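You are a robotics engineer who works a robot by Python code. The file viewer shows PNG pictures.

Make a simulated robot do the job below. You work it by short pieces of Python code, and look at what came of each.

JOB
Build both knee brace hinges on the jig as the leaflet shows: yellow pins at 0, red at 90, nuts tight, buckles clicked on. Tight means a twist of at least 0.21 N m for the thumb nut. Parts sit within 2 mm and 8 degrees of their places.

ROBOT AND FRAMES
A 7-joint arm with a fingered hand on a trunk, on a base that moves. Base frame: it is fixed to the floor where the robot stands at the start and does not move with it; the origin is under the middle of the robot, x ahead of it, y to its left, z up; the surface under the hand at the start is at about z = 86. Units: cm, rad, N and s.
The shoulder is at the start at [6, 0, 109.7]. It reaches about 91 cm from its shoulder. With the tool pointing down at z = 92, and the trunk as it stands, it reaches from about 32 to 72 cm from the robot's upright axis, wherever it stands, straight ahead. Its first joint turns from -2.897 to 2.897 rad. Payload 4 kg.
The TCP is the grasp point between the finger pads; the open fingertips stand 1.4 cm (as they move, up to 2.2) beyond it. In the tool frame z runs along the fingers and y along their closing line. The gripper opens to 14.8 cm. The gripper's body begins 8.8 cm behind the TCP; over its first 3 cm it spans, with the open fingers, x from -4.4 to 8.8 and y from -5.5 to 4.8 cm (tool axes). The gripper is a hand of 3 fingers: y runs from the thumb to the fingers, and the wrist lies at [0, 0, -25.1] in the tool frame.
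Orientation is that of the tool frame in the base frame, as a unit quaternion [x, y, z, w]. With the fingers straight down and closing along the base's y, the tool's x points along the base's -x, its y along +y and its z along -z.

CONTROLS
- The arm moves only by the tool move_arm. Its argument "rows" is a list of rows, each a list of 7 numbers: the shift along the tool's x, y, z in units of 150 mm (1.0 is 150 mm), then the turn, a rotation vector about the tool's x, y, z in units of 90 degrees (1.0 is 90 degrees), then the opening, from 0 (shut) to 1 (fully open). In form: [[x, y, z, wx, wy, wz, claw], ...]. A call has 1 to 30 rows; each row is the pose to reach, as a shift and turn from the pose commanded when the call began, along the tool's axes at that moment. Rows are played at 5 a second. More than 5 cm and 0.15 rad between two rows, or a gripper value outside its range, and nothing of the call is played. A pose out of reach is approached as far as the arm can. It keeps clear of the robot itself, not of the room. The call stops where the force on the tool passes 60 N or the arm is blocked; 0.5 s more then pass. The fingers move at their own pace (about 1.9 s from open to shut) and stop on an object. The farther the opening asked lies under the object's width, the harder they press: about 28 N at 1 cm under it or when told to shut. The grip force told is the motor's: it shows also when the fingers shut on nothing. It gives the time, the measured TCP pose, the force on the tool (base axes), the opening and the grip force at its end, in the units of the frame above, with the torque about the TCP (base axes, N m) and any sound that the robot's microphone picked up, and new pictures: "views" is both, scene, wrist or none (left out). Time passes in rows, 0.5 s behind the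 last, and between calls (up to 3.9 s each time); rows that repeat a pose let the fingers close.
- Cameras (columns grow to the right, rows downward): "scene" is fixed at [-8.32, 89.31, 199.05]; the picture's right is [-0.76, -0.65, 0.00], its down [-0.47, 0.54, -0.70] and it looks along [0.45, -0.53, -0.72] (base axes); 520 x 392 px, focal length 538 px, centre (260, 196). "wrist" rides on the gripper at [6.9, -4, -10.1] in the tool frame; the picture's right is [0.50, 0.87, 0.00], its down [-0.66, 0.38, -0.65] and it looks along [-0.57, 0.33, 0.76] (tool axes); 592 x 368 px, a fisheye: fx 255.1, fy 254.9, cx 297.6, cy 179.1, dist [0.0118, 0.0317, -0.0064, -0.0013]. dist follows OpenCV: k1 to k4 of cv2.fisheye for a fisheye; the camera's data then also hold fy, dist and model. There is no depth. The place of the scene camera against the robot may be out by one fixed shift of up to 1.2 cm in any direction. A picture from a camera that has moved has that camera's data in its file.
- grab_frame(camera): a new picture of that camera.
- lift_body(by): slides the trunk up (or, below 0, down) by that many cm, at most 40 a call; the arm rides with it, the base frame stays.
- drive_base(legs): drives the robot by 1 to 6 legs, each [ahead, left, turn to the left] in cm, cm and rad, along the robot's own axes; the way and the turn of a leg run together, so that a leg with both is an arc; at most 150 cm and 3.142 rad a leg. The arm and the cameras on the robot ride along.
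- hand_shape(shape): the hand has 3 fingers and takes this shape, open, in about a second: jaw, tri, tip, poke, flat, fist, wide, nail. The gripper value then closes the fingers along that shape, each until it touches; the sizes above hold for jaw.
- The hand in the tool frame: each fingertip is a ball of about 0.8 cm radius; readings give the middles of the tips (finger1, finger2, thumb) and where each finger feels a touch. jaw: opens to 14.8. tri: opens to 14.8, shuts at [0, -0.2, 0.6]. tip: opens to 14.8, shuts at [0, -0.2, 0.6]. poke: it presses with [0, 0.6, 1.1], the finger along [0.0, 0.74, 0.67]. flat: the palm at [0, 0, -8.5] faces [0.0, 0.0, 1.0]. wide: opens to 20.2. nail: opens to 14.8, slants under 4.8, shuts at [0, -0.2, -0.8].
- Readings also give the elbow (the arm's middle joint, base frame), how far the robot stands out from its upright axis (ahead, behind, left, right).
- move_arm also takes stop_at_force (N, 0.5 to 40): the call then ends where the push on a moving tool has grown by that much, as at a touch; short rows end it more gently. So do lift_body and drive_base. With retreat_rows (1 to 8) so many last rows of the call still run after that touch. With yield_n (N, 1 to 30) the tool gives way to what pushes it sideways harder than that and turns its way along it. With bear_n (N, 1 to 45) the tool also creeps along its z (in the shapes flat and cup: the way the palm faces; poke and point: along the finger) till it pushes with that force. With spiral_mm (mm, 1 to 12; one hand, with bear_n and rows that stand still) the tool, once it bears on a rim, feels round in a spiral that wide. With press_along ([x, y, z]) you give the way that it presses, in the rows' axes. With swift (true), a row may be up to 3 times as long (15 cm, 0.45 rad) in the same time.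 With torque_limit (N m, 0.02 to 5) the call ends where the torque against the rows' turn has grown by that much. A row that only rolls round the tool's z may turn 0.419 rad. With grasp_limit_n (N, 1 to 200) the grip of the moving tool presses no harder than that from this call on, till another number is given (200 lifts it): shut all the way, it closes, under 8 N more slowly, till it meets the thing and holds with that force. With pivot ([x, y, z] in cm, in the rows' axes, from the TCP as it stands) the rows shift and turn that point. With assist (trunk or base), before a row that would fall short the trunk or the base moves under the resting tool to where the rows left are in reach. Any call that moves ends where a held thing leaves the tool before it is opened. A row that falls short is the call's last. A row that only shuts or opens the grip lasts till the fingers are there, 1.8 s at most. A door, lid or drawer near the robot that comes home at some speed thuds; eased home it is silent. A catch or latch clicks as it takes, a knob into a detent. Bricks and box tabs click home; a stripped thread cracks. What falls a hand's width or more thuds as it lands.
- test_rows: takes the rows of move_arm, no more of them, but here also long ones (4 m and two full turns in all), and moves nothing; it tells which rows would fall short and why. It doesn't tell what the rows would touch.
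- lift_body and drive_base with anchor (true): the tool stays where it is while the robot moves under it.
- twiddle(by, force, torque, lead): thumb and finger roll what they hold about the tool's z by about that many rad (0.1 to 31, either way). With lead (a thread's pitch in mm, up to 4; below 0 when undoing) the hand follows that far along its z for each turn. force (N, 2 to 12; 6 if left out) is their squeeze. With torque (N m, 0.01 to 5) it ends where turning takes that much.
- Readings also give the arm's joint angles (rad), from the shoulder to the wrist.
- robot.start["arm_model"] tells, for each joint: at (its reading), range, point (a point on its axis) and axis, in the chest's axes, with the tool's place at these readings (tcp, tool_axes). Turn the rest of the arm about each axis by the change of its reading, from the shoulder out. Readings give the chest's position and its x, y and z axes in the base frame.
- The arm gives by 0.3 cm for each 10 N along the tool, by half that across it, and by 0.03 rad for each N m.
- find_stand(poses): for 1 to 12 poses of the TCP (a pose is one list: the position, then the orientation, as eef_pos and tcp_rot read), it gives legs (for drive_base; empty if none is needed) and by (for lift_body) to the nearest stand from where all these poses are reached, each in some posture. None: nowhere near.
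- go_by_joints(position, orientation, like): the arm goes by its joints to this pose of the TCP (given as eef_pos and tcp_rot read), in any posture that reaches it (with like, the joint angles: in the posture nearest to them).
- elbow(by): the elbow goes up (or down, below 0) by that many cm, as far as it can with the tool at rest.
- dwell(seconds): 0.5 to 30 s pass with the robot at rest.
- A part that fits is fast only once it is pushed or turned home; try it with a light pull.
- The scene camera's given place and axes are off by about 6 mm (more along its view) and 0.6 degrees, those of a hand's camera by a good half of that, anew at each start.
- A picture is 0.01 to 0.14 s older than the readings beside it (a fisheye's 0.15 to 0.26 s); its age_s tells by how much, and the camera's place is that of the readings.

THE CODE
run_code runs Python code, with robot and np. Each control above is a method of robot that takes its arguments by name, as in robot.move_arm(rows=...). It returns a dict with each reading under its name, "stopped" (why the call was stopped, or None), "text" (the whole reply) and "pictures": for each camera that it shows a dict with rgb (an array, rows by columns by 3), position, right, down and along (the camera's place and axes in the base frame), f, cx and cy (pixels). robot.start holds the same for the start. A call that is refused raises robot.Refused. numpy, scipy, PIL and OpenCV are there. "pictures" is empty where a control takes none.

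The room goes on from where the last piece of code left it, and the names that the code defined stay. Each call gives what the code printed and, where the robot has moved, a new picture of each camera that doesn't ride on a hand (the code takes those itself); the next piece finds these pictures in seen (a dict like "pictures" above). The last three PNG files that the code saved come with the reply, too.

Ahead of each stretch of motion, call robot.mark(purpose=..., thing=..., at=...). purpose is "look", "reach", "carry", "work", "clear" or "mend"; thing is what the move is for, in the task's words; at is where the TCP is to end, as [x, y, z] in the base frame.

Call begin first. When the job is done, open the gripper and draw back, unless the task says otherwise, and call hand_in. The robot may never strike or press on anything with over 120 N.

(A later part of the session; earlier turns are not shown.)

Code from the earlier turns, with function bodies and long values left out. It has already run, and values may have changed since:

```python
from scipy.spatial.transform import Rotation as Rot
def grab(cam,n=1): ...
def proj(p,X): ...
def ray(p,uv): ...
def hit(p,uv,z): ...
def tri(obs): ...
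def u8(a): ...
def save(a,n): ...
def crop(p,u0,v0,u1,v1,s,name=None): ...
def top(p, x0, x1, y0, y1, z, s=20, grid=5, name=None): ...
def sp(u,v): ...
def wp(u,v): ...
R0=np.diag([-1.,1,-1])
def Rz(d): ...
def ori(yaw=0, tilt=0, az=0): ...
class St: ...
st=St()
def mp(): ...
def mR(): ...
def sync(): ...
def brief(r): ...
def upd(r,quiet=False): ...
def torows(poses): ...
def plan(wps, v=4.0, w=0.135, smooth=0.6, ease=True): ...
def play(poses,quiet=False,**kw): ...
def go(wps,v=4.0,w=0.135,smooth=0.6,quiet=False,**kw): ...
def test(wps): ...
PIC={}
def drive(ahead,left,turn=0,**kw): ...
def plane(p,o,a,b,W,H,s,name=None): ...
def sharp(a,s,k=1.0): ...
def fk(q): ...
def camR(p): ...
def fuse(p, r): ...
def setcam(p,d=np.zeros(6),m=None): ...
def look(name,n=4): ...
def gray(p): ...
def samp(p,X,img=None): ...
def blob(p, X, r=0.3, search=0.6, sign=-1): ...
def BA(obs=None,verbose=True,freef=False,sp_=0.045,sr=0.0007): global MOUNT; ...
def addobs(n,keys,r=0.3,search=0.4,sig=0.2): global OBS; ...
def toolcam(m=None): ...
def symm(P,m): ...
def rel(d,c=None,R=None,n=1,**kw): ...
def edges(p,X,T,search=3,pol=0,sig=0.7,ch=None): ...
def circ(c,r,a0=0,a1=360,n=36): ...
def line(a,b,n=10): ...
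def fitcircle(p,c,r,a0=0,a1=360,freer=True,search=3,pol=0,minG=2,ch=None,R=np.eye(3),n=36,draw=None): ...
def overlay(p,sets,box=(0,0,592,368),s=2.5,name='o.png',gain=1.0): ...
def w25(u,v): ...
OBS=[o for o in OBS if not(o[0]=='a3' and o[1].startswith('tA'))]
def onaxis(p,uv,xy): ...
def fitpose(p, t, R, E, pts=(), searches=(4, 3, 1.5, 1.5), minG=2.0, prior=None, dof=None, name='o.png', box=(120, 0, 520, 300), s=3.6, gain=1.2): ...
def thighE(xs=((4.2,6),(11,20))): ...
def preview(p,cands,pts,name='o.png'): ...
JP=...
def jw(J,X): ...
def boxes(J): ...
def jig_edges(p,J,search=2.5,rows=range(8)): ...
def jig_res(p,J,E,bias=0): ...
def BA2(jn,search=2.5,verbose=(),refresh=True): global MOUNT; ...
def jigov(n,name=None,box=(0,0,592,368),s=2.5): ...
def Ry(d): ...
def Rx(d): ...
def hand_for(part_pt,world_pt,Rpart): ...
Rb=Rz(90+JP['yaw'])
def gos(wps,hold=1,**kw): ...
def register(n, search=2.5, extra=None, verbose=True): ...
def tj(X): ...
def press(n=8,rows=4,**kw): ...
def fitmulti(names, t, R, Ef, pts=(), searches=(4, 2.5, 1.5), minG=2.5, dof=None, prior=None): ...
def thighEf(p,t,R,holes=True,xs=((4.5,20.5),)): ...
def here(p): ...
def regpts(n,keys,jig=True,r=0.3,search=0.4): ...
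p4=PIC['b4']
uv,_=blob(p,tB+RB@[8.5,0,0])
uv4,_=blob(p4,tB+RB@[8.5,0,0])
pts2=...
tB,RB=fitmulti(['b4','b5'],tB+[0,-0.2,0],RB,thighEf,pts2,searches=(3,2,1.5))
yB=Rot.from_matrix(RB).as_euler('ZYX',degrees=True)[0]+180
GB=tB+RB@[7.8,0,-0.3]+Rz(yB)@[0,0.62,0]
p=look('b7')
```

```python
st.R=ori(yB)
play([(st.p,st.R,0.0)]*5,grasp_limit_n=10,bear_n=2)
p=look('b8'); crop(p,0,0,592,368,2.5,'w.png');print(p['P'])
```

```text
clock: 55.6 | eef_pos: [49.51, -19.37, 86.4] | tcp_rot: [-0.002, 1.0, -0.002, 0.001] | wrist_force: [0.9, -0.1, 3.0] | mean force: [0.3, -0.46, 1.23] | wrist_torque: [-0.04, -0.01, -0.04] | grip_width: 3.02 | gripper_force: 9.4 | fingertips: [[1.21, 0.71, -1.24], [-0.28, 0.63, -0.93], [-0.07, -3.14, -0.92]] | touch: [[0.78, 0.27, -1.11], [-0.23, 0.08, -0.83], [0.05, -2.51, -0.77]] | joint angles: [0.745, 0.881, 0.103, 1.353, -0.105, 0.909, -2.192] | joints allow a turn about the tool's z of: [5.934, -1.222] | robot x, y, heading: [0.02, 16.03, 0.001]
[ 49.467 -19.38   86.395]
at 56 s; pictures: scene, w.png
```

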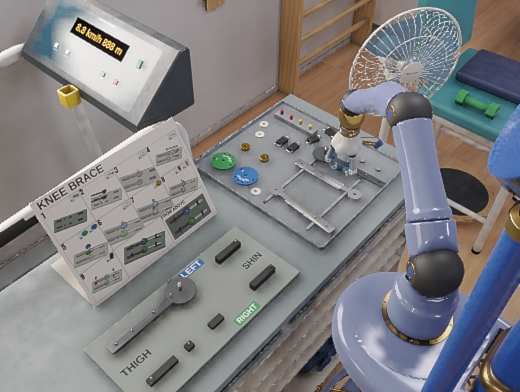

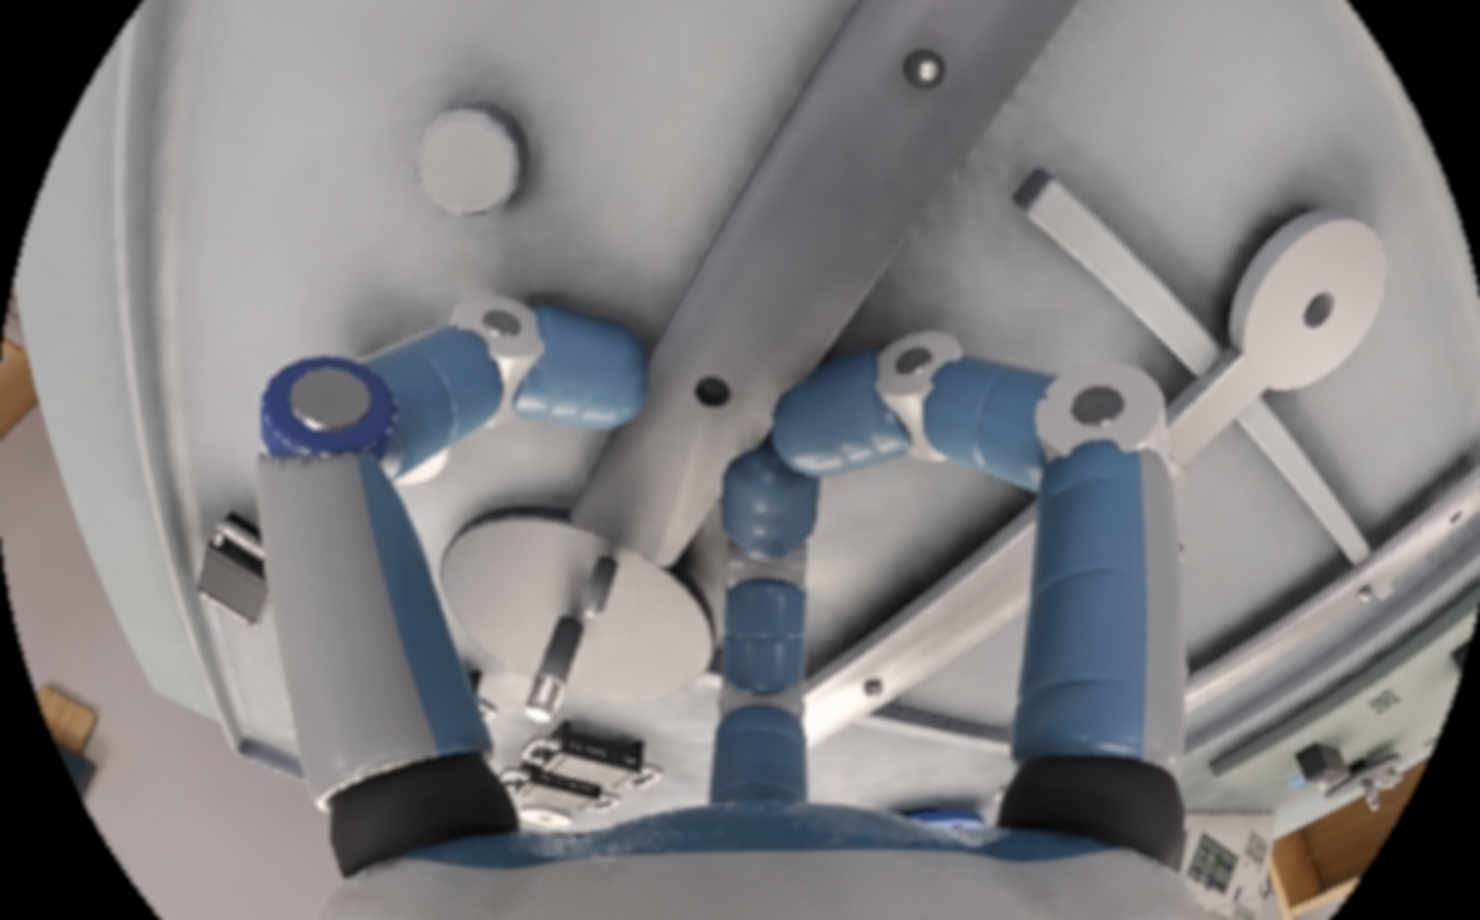

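```python
robot.mark(purpose='carry',thing='second thigh bar',at=list(st.p+[0,0,1.6]))
rel([0,0,1.6],n=4)
p=look('b9'); crop(p,0,0,592,368,2.5,'w.png');print(p['P'])
```

```text
clock: 56.7 | eef_pos: [49.45, -19.43, 87.92] | tcp_rot: [-0.004, 1.0, -0.001, 0.0] | wrist_force: [0.1, 0.2, -1.5] | wrist_torque: [0.01, 0.0, -0.02] | grip_width: 2.99 | gripper_force: 9.6 | fingertips: [[1.2, 0.61, -1.23], [-0.11, 0.43, -1.07], [0.02, -2.95, -0.79]] | touch: [-, [0.0, -0.01, -0.81], [0.4, -2.6, -0.01]] | joint angles: [0.747, 0.855, 0.108, 1.351, -0.103, 0.939, -2.194] | joints allow a turn about the tool's z of: [5.934, -1.222] | robot x, y, heading: [0.02, 16.03, 0.001]
[ 49.471 -19.331  87.908]
at 57 s; pictures: scene, w.png
```

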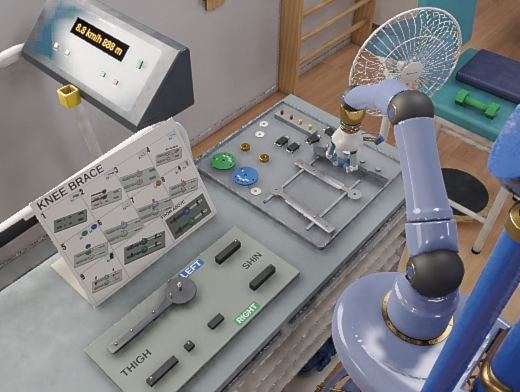

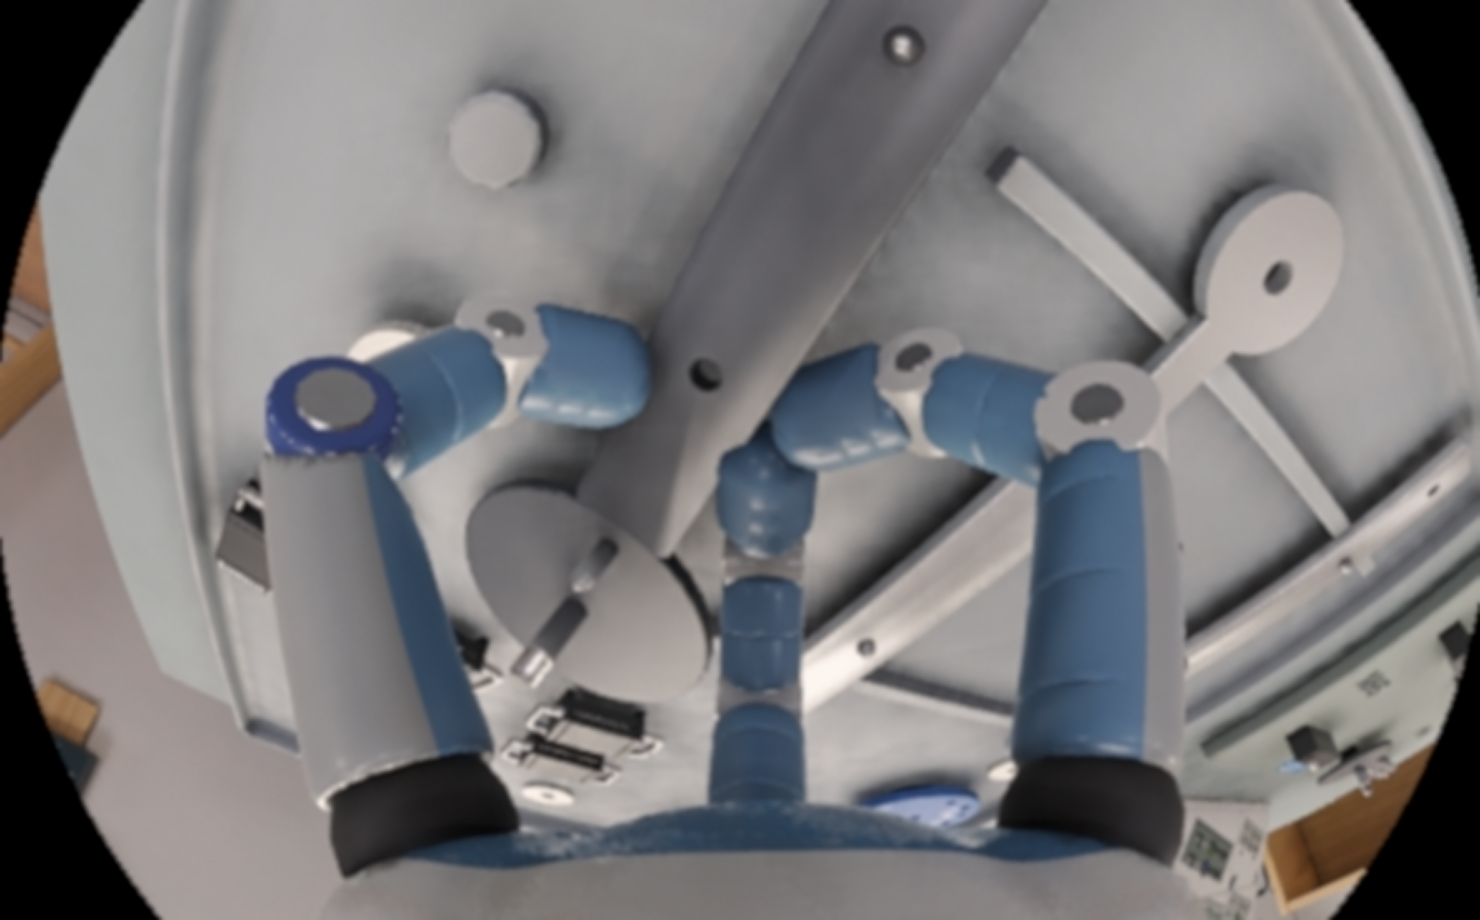

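```python
regpts('b9','sB0',r=0.35)
p=PIC['b9']
pts2=[('b9',(0,0,2.8),w25(526,677),0.5),('b9',(8.5,0,0),w25(706,374),0.3),('b9',(15,0,0.3),w25(903,46),0.7),('b9',(3,0,1.4),w25(579,588),1)]
t9,R9=fitmulti([],tB+[0,0,0.5],Rz(180)@Rx(-20),thighEf,pts2,searches=(1,))
t9,R9=fitmulti(['b9'],t9,R9,lambda p,t,R:thighEf(p,t,R,False),pts2,searches=(3,2,1.5))
X,_=circ((0,0,-0.5),3.87); print('lowest',(X@R9.T+t9)[:,2].min(),'end',t9+R9@[21.3,-1.25,-0.5],t9+R9@[21.3,1.25,-0.5])
for s in(1,-1): print('edge',p['R'].T@(t9+R9@[7.8,1.27*s,0]-p['P']))
_=overlay(p,[np.vstack([e[0]@R9.T+t9 for e in thighEf(p,t9,R9)])],(120,0,480,300),4,'o.png',1.3)
print(tri([(PIC['b1'],w25(958,88)),(PIC['b2'],w25(1016,122)),(PIC['b6'],w25(1038,195))]))
a=top(PIC['b5'],36,64,-29,-6,87.2,s=40,grid=1);save(a,'t.png')
a=top(PIC['b6'],36,64,-29,-6,87.2,s=40,grid=1);save(a,'t2.png')
```

```text
reg b9 34 [ 0.098 -0.054 -0.081] [-0.096 -0.128 -0.129] sd [0.05  0.06  0.067] med 0.23 cmd-act [-0.058  0.015  0.173]
{'sB0': 1.95}
fit t [ 57.072 -20.286  88.174] ypr [-176.384   -2.069  -19.316] med 0.04
fit t [ 56.923 -20.357  88.478] ypr [-176.406   -1.575  -22.453] med 0.63
lowest 86.53460455239758 end [ 35.589 -20.348  89.078] [ 35.708 -22.655  88.124]
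edge [ 0.387 -2.631 -0.373]
edge [ 0.489 -0.288 -1.349]
(array([ 42.615, -17.724,  86.842]), [array([ 0.77, -1.16]), array([-0.4 ,  1.36]), array([-0.69,  0.13])])
at 57 s; pictures: o.png, t.png, t2.png
```

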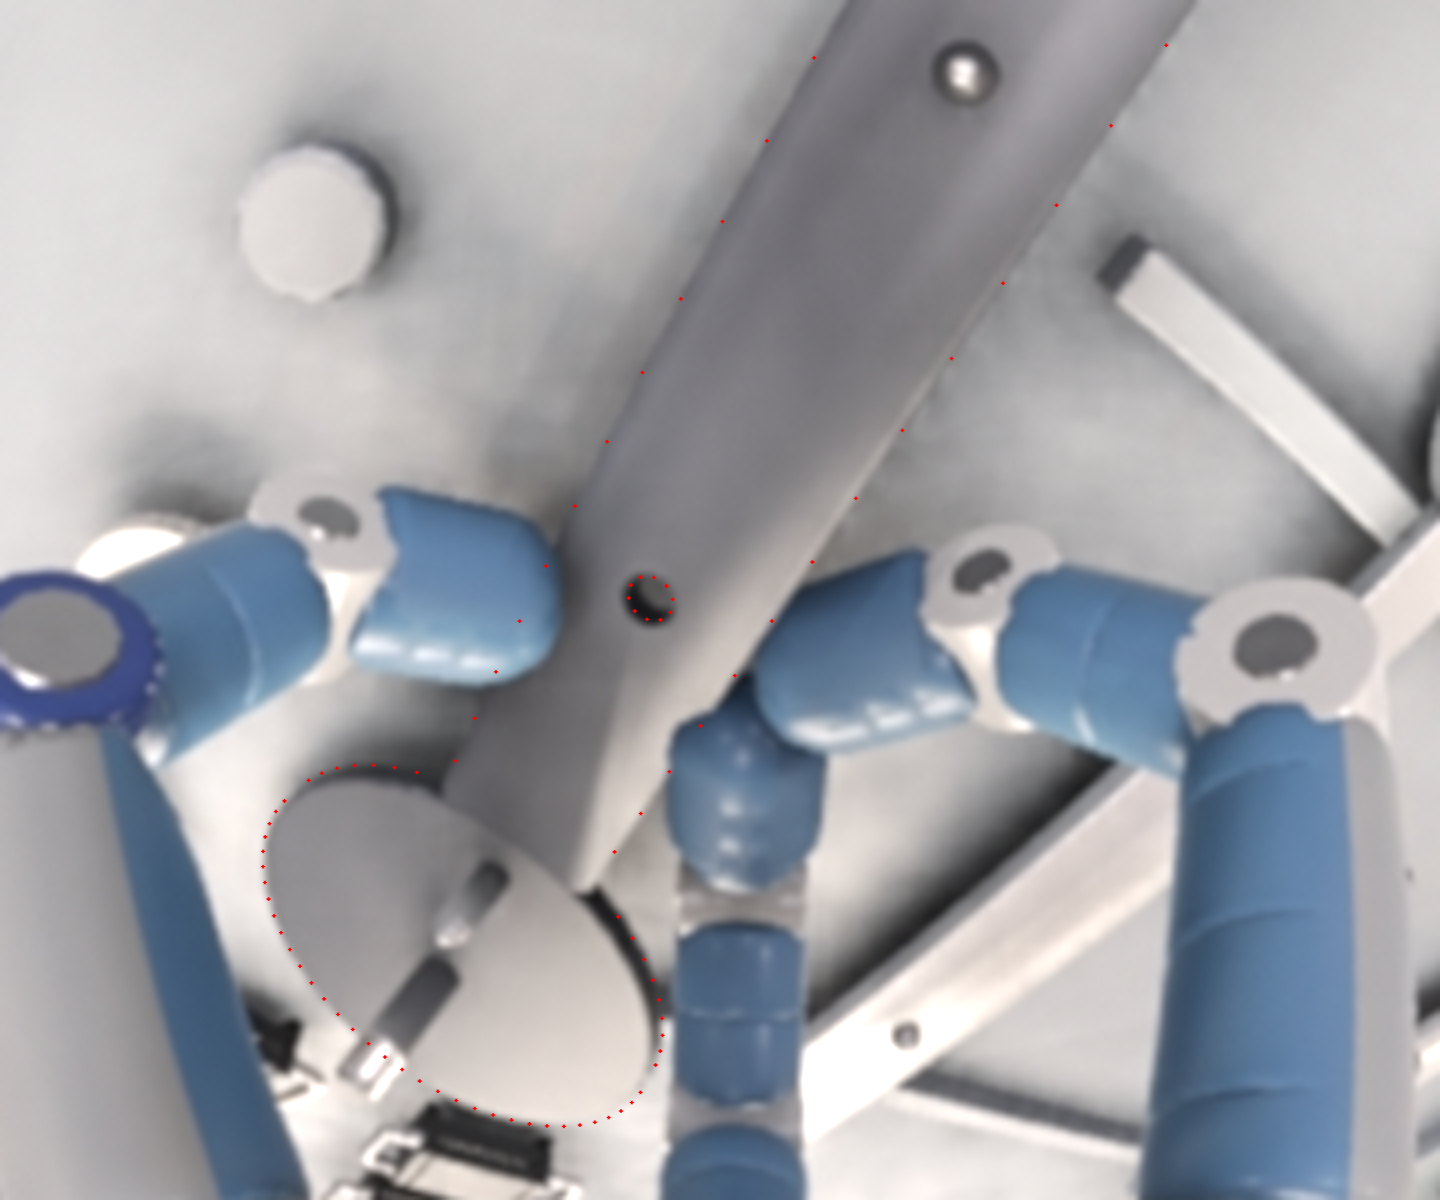

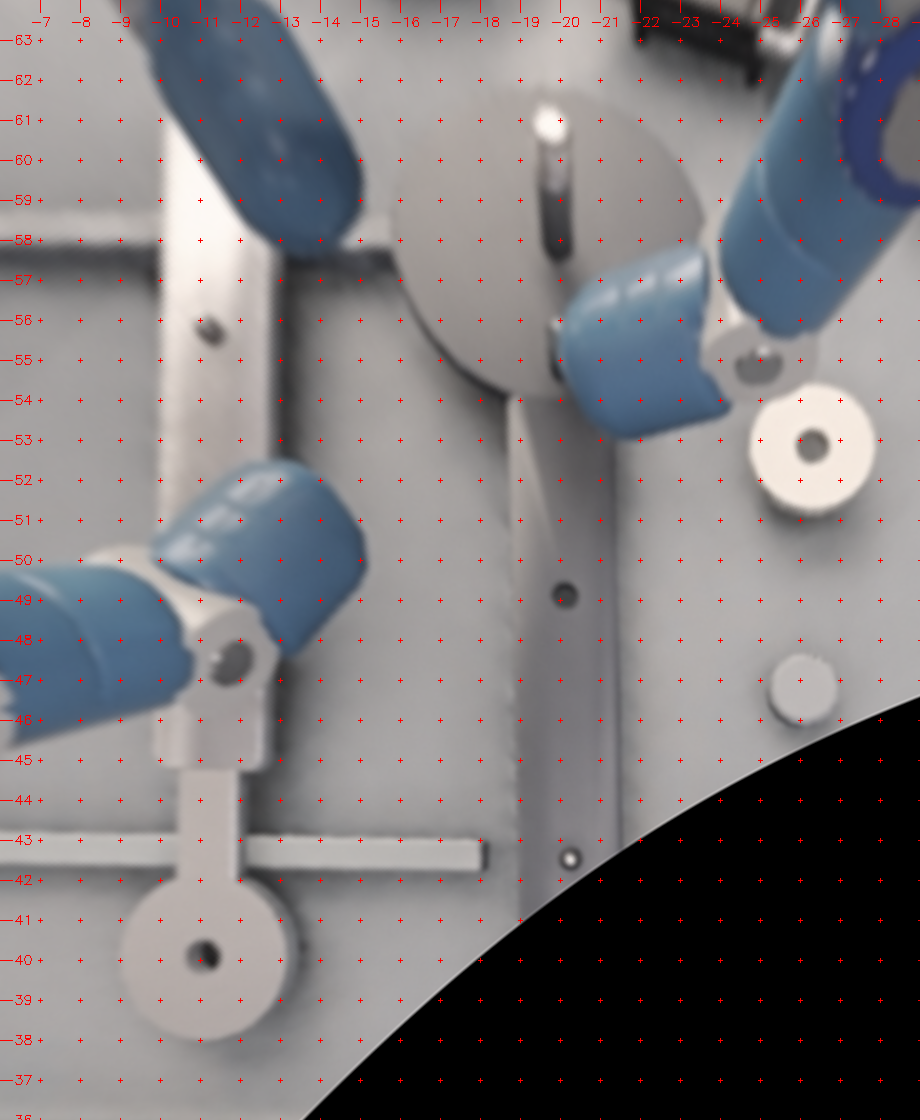

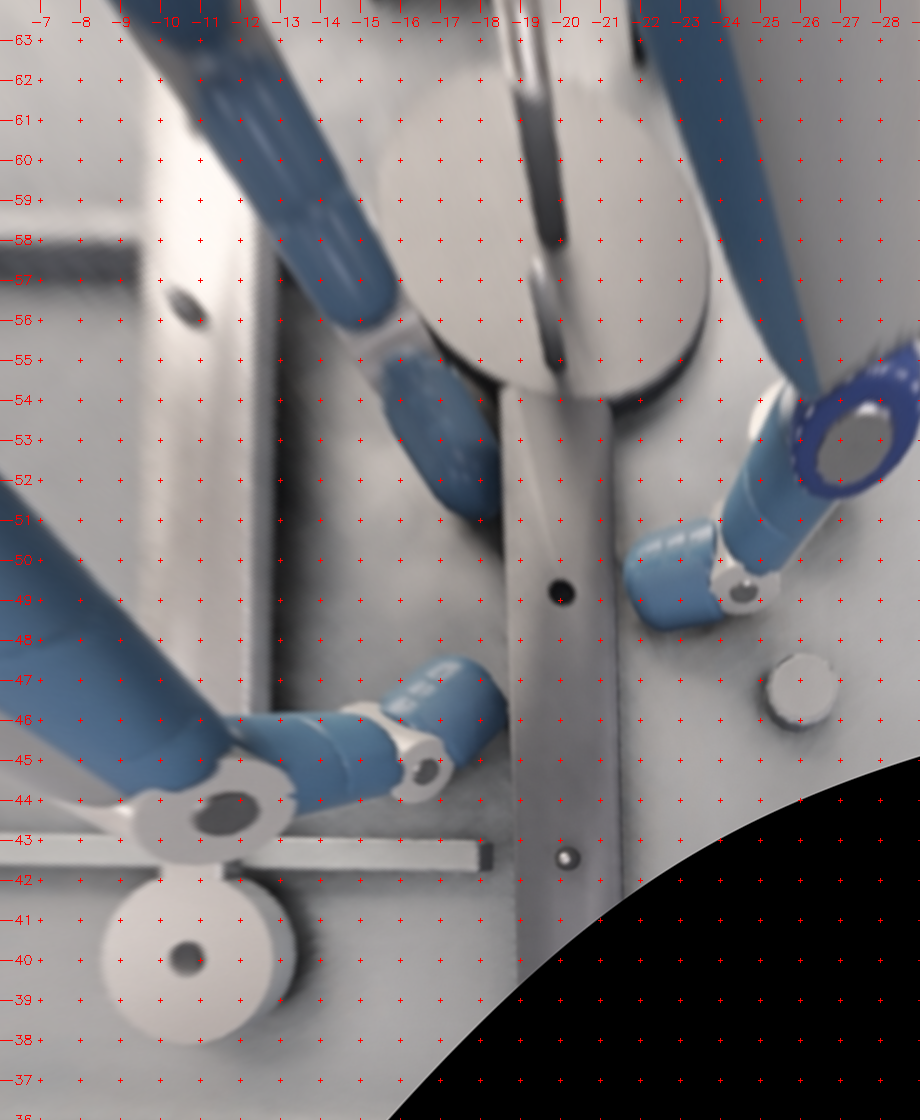

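```python
OBS=[o for o in OBS if not(o[0]=='b9')]
held_t=p['R'].T@(t9-p['P']); held_R=p['R'].T@R9
robot.mark(purpose='mend',thing='second thigh bar onto the rails',at=[49.4,-15.9,87.9])
dR=Rz(-4.4); Pn=np.array([57.3,-17.55,t9[2]+0.15])+dR@(p['P']-t9); print(Pn)
st.p=p['P']+[0,0,0.1]; st.R=p['R'].copy()
gos([(Pn,dR@st.R,None)],v=0.9,w=0.03)
p=look('b10'); regpts('b10','w1' if False else 'sA2')
t9,R9=fitmulti(['b10'],p['P']+p['R']@held_t,p['R']@held_R,lambda p,t,R:thighEf(p,t,R,True),searches=(4,3,2,1.5))
_=overlay(p,[np.vstack([e[0]@R9.T+t9 for e in thighEf(p,t9,R9)])],(120,0,480,300),4,'o.png',1.3)
```

```text
[ 50.042 -16.017  87.977]
clock: 58.3 | eef_pos: [50.02, -15.94, 88.19] | tcp_rot: [0.03, 1.0, -0.002, 0.001] | wrist_force: [0.5, 0.0, -0.6] | wrist_torque: [0.02, 0.01, -0.02] | grip_width: 3.01 | gripper_force: 9.6 | fingertips: [[1.2, 0.61, -1.23], [-0.11, 0.43, -1.07], [0.02, -2.95, -0.79]] | touch: [-, [0.01, -0.06, -0.96], [0.44, -2.64, 0.0]] | joint angles: [0.688, 0.806, 0.094, 1.443, -0.093, 0.894, -2.073] | joints allow a turn about the tool's z of: [5.76, -1.396] | robot x, y, heading: [0.02, 16.03, 0.001]
reg b10 29 [ 0.109 -0.041 -0.035] [ 0.017 -0.145 -0.378] sd [0.036 0.064 0.041] med 0.23 cmd-act [ 0.014 -0.045 -0.061]
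{'sA2': 0.1}
fit t [ 57.337 -17.468  88.553] ypr [179.625  -2.791 -24.009] med 0.62
at 58 s; pictures: scene, o.png
```

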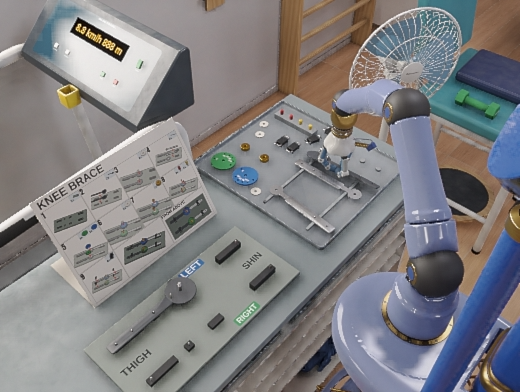

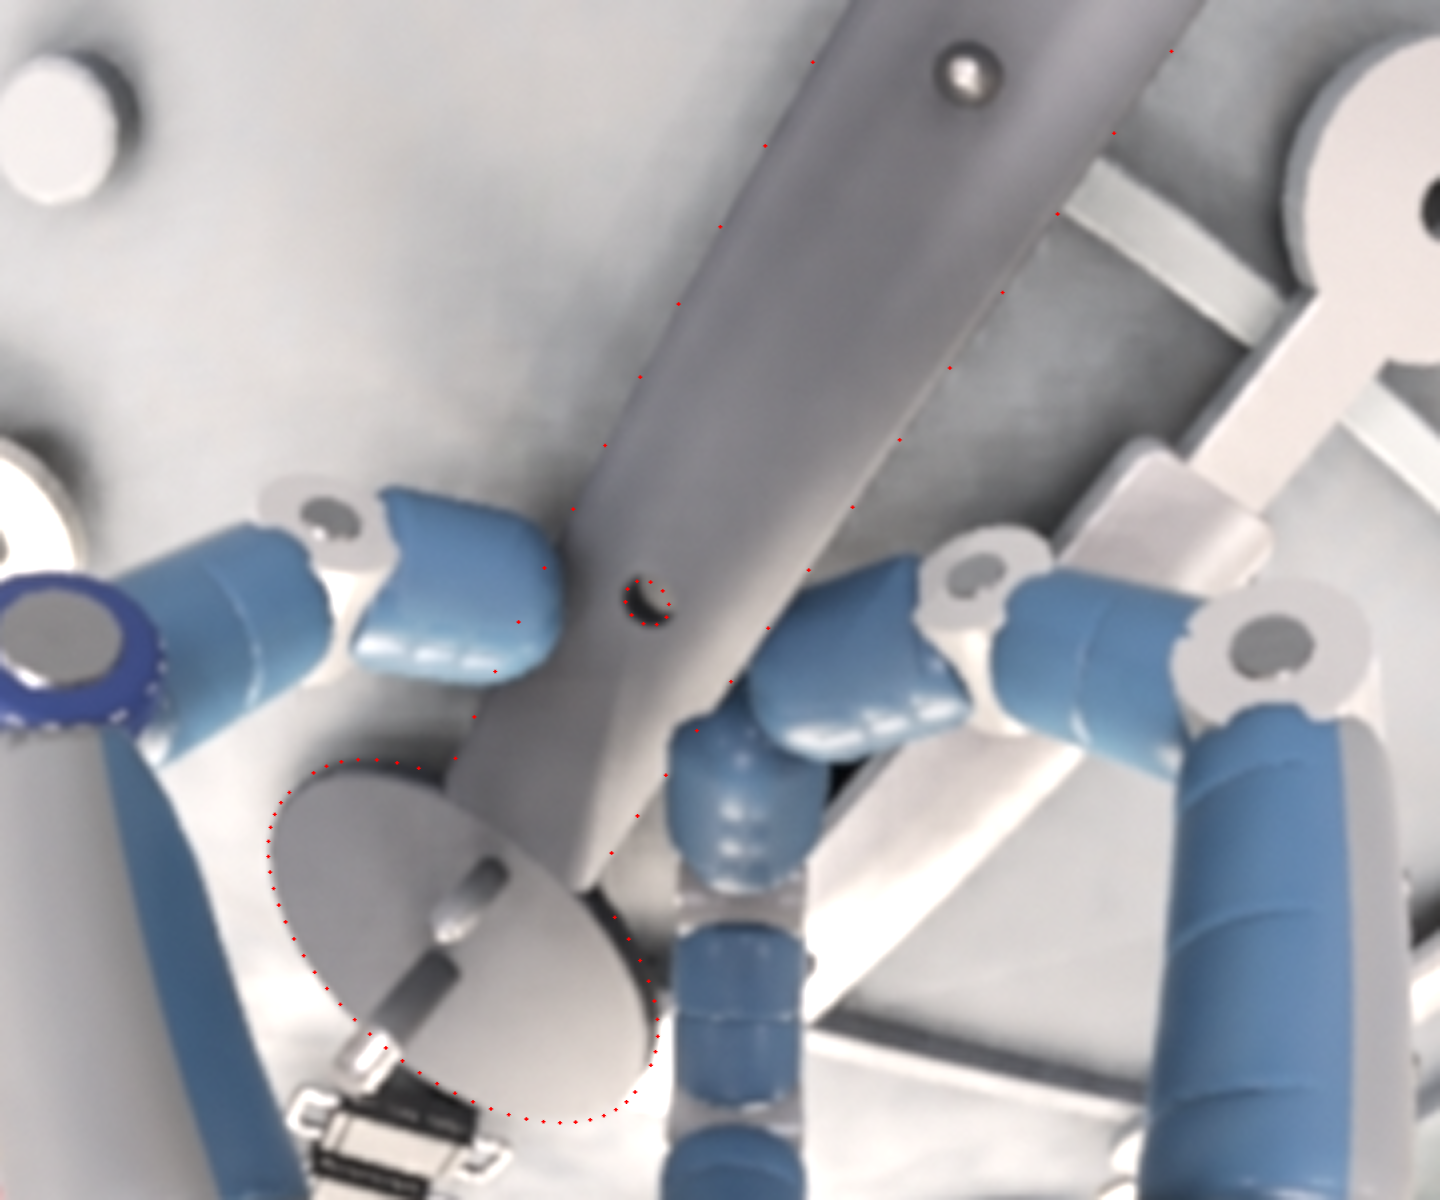

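```python
here(p)
robot.mark(purpose='mend',thing='second thigh bar onto the rails',at=list(st.p+[0,-0.1,-1.1]))
rel([0,-0.12,-1.1],n=4,stop_at_force=3)
play([(st.p,st.R,0.32)]*3)
p=look('b11'); crop(p,0,0,592,368,2.5,'w.png');print(p['P'])
```

```text
clock: 59.7 | eef_pos: [50.0, -16.05, 87.64] | tcp_rot: [0.03, 1.0, -0.002, 0.001] | wrist_force: [0.5, -0.6, -0.7] | wrist_torque: [-0.01, 0.01, 0.01] | grip_width: 3.01 | gripper_force: 9.9 | fingertips: [[1.2, 0.61, -1.23], [-0.1, 0.51, -1.08], [0.02, -2.95, -0.79]] | touch: [-, [0.01, 0.11, -1.03], [0.31, -2.68, -0.05]] | joint angles: [0.689, 0.817, 0.094, 1.44, -0.094, 0.887, -2.075] | joints allow a turn about the tool's z of: [5.76, -1.396] | robot x, y, heading: [0.02, 16.03, 0.001] | stopped in row 4: the force on the tool changed by as much as was asked; the commanded pose now lies on the row's line, as far along as the tool got
STOPPED stopped in row 4: the force on the tool changed by as much as was asked; the commanded pose now lies on the row's line, as far along as the tool got
clock: 61.0 | eef_pos: [50.01, -16.05, 87.61] | tcp_rot: [0.03, 1.0, -0.001, 0.001] | wrist_force: [0.6, 0.5, -0.4] | mean force: [0.0, 0.06, 0.14] | wrist_torque: [-0.04, 0.03, -0.01] | grip_width: 4.81 | gripper_force: 0.0 | fingertips: [[2.68, 1.61, -0.75], [-2.7, 1.59, -0.84], [-0.02, -3.21, -0.74]] | joint angles: [0.689, 0.819, 0.094, 1.438, -0.094, 0.887, -2.075] | joints allow a turn about the tool's z of: [5.76, -1.396] | robot x, y, heading: [0.02, 16.03, 0.001]
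[ 49.953 -16.046  87.508]
at 61 s; pictures: scene, w.png
```

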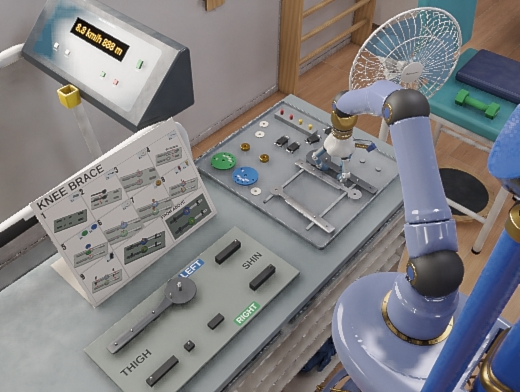

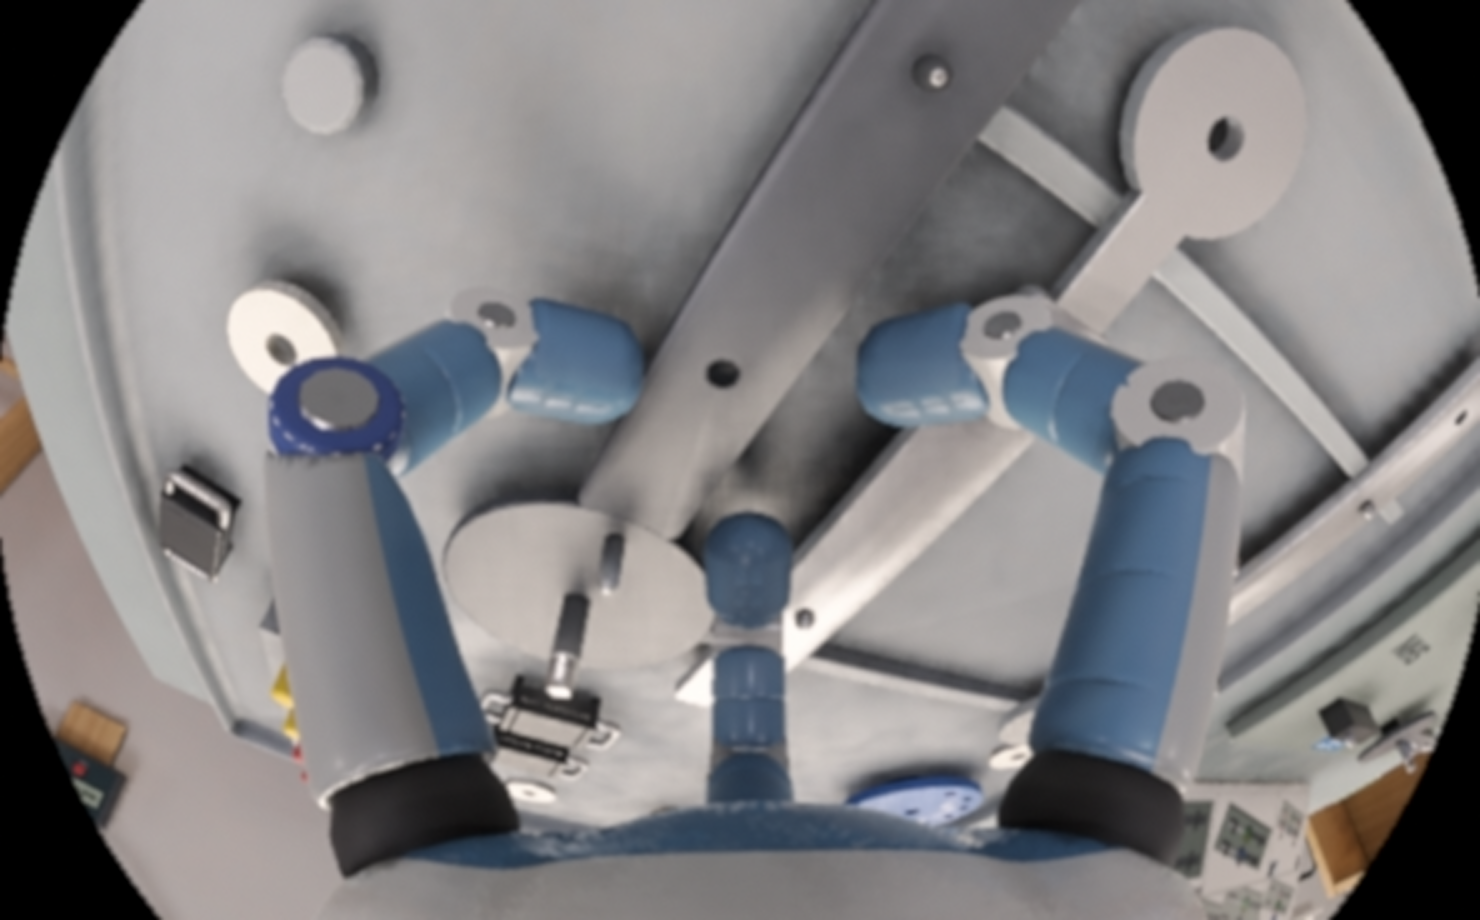

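```python
regpts('b11','sA2 w3')
p=PIC['b11']; here(p)
pts2=[('b11',(0,0,2.8),w25(560,690),0.5),('b11',(8.5,0,0),w25(723,373),0.3)]
tB,RB=fitmulti(['b11'],(57.3,-17.2,87.8),Rz(180),thighEf,pts2,searches=(5,3,2,1.5),dof=(1,1,0,0,0,1))
yB=(Rot.from_matrix(RB).as_euler('ZYX',degrees=True)[0]+360)%360-180
GB=tB+RB@[7.7,0,0]+Rz(yB)@[0,0.7,0]; print(GB,yB)
robot.mark(purpose='reach',thing='second thigh bar',at=[GB[0],GB[1],86.6])
go([((GB[0],GB[1],87.3),ori(yB),None,0.4),((GB[0],GB[1],86.58),None,None,0.3)],smooth=0,stop_at_force=3)
play([(st.p,st.R,0.0)]*6,grasp_limit_n=14)
p=look('b12'); crop(p,0,0,592,368,2.5,'w.png');print(p['P'])
```

```text
reg b11 29 [ 0.078 -0.084 -0.002] [ 0.168  0.625 -0.637] sd [0.041 0.101 0.042] med 0.2 cmd-act [-0.031  0.081  0.134]
{'sA2': 0.28, 'w3': 0.7}
fit t [ 57.5   -17.638  87.8  ] ypr [176.508   0.      0.   ] med 0.63
[ 49.856 -16.47   87.8  ] -3.4917319806476144
clock: 62.2 | eef_pos: [49.78, -16.48, 86.6] | tcp_rot: [0.035, 0.999, 0.001, 0.002] | wrist_force: [-0.4, -0.2, 0.6] | wrist_torque: [0.05, 0.03, 0.06] | grip_width: 4.81 | gripper_force: 0.1 | fingertips: [[2.74, 1.47, -0.79], [-2.7, 1.59, -0.84], [-0.02, -3.21, -0.74]] | touch: [[4.5, 3.33, -1.28], -, -] | joint angles: [0.702, 0.834, 0.098, 1.442, -0.087, 0.867, -2.08] | joints allow a turn about the tool's z of: [5.76, -1.396] | robot x, y, heading: [0.02, 16.03, 0.001]
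clock: 64.3 | eef_pos: [49.85, -16.47, 86.64] | tcp_rot: [0.035, 0.999, 0.0, 0.004] | wrist_force: [0.8, -0.1, 1.1] | mean force: [0.26, -0.01, 0.77] | wrist_torque: [0.02, 0.02, 0.0] | grip_width: 3.45 | gripper_force: 0.1 | fingertips: [[2.21, 1.33, -0.78], [-1.07, 0.72, -0.67], [0.05, -3.25, -0.76]] | touch: [-, [-0.95, -0.02, -0.25], [0.09, -2.65, -0.49]] | joint angles: [0.702, 0.833, 0.098, 1.442, -0.087, 0.866, -2.08] | joints allow a turn about the tool's z of: [5.76, -1.396] | robot x, y, heading: [0.02, 16.03, 0.001]
[ 49.784 -16.409  86.626]
at 64 s; pictures: scene, w.png
```

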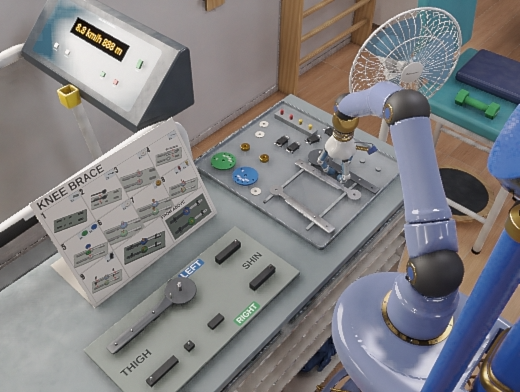

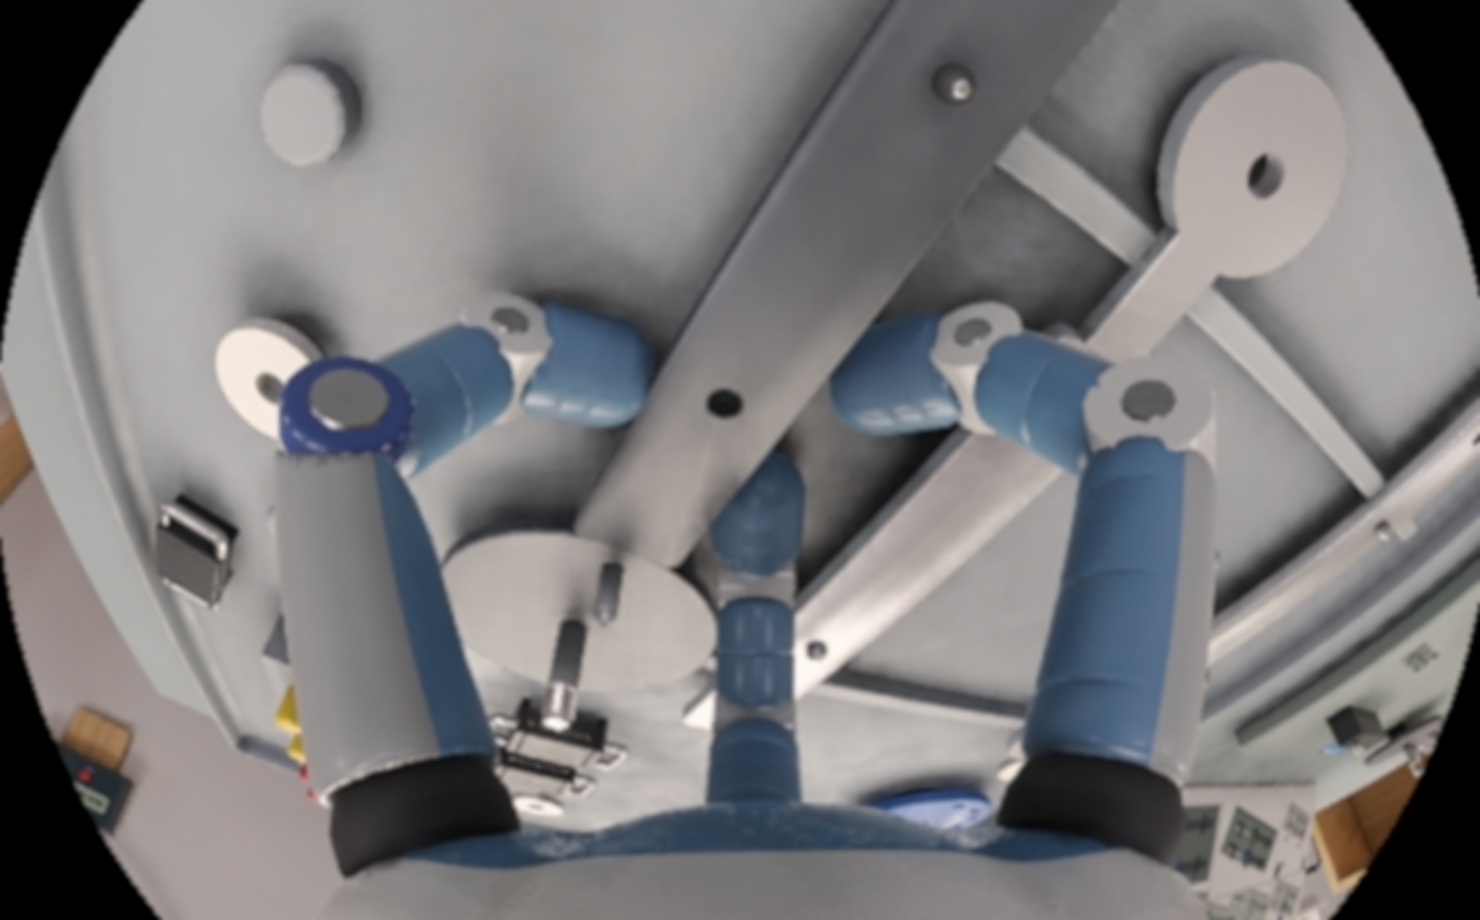

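```python
play([(st.p,st.R,0.0)]*3)
if st.r['gripper_force']>9:
    robot.mark(purpose='carry',thing='second thigh bar',at=list(st.p+[0,0,1.6]))
    rel([0,0,1.6],n=4)
p=look('b13'); crop(p,0,0,592,368,2.5,'w.png');print(p['P'])
```

```text
clock: 65.2 | eef_pos: [49.79, -16.54, 86.57] | tcp_rot: [0.036, 0.999, 0.001, 0.003] | wrist_force: [0.5, -0.4, -0.2] | mean force: [0.73, 0.11, 0.75] | wrist_torque: [0.0, 0.03, -0.03] | grip_width: 3.06 | gripper_force: 14.3 | fingertips: [[1.2, 0.75, -1.24], [-0.2, 0.54, -1.11], [0.09, -2.95, -0.8]] | touch: [-, [-0.11, 0.17, -0.92], [0.15, -2.44, -0.77]] | joint angles: [0.7, 0.834, 0.096, 1.442, -0.089, 0.866, -2.079] | joints allow a turn about the tool's z of: [5.76, -1.396] | robot x, y, heading: [0.02, 16.03, 0.001]
clock: 66.3 | eef_pos: [49.8, -16.41, 87.97] | tcp_rot: [0.036, 0.999, 0.001, 0.003] | wrist_force: [0.5, -0.7, -1.5] | wrist_torque: [0.02, 0.02, 0.01] | grip_width: 3.05 | gripper_force: 14.2 | fingertips: [[1.2, 0.75, -1.24], [-0.14, 0.7, -1.09], [0.09, -2.95, -0.8]] | touch: [-, [-0.03, 0.29, -0.99], [0.13, -2.55, -0.81]] | joint angles: [0.703, 0.808, 0.101, 1.438, -0.087, 0.897, -2.082] | joints allow a turn about the tool's z of: [5.76, -1.396] | robot x, y, heading: [0.02, 16.03, 0.001]
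[ 49.754 -16.368  88.031]
at 66 s; pictures: scene, w.png
```

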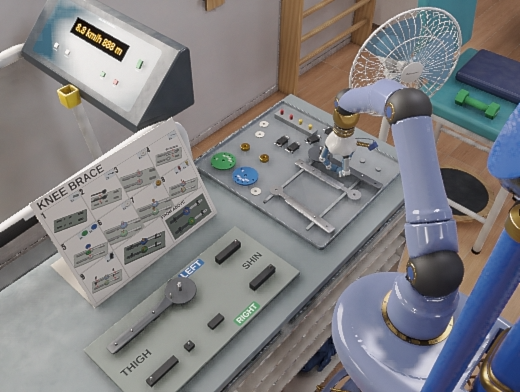

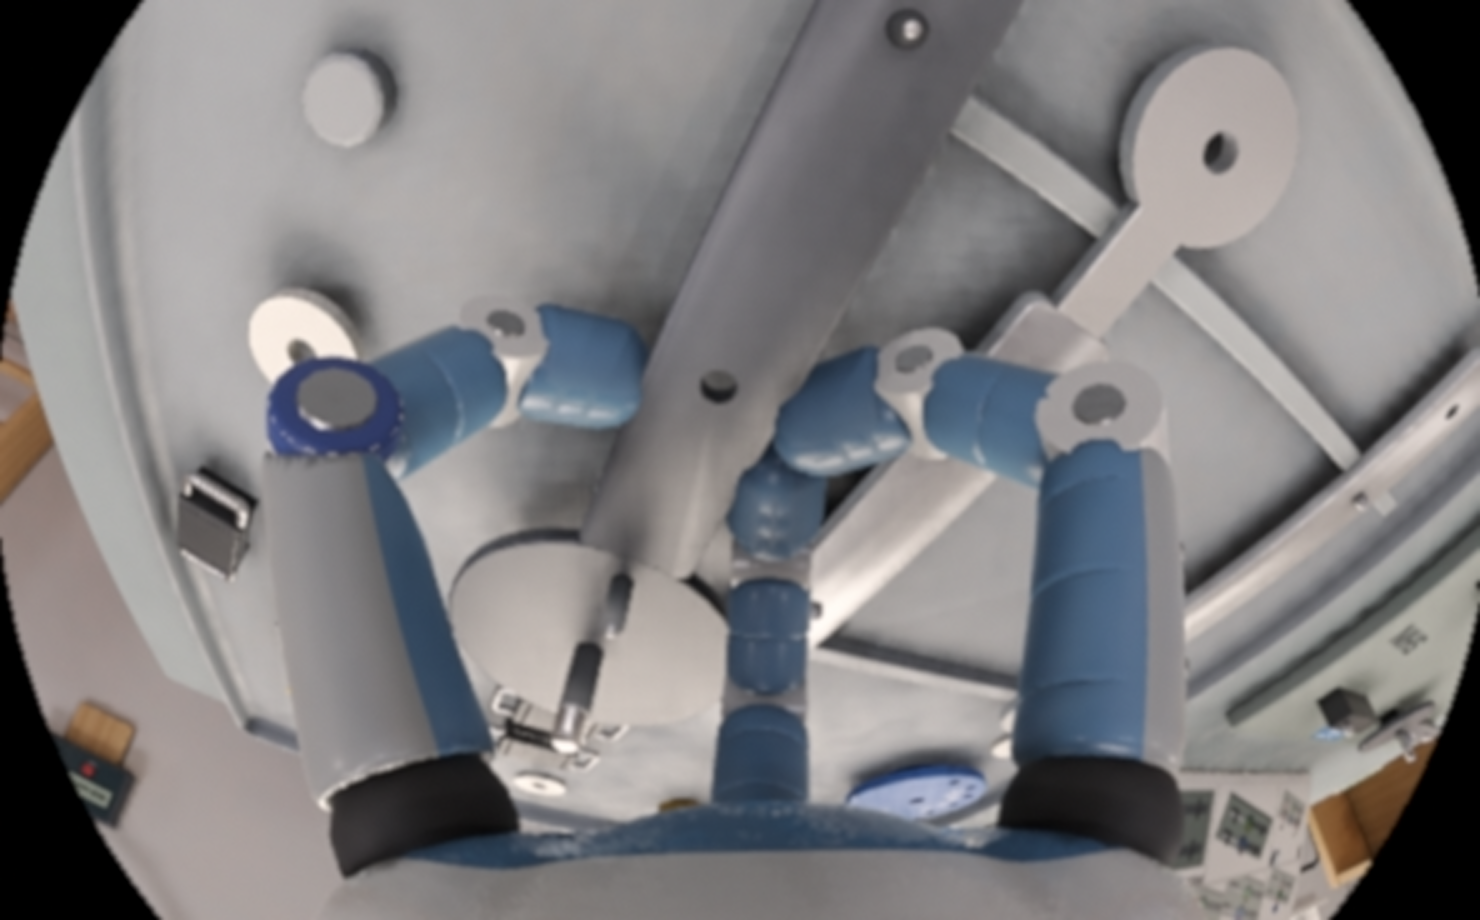

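```python
p=PIC['b13']; here(p)
pts2=[('b13',(0,0,2.8),w25(566,745),0.5),('b13',(8.5,0,0),w25(718,386),0.3),('b13',(15,0,0.3),w25(908,29),0.7)]
t,R=fitmulti([],tB+[0,0,1.4],RB,thighEf,pts2,searches=(1,))
t,R=fitmulti(['b13'],t,R,lambda p,t,R:thighEf(p,t,R,False),pts2,searches=(3,2,1.5))
held_t=p['R'].T@(t-p['P']); held_R=p['R'].T@R
Ph,Rh=hand_for((8.5,0,-0.55),jw(JP,(-6,8.5,3.2)),Rb)
print(Ph,Rot.from_matrix(Rh@R0.T).as_euler('ZYX',degrees=True))
robot.mark(purpose='carry',thing='second thigh bar to the RIGHT row',at=list(Ph))
gos([(st.p+[0,0.5,3],None,None,1.5),((47,5,94),ori(-35),None),(Ph+[0.5,-8,1.5],Rz(8)@Rh,None),(Ph,Rh,None,2)],v=3.2)
p=look('b14'); crop(p,0,0,592,368,2.5,'w.png');print(p['P'])
```

```text
fit t [ 56.895 -17.37   89.987] ypr [-178.611    4.941   -4.728] med 0.0
fit t [ 56.883 -17.404  89.942] ypr [-178.901    4.556   -4.818] med 0.64
[42.78  52.697 91.158] [-96.879   3.773  -5.079]
clock: 72.1 | eef_pos: [42.66, 52.58, 91.47] | tcp_rot: [0.745, 0.664, -0.008, -0.056] | wrist_force: [-0.1, 0.1, -0.9] | wrist_torque: [0.0, -0.05, -0.01] | grip_width: 3.0 | gripper_force: 14.6 | fingertips: [[1.18, 0.64, -1.11], [-0.08, 0.51, -1.15], [0.01, -3.1, -0.82]] | touch: [-, [-0.03, 0.26, -0.95], [0.02, -2.57, -0.92]] | joint angles: [-0.723, 0.695, 0.016, 1.538, 0.127, 0.929, 0.771] | joints allow a turn about the tool's z of: [2.793, -4.538] | robot x, y, heading: [0.02, 16.03, 0.001]
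[42.543 52.666 91.421]
at 72 s; pictures: scene, w.png
```

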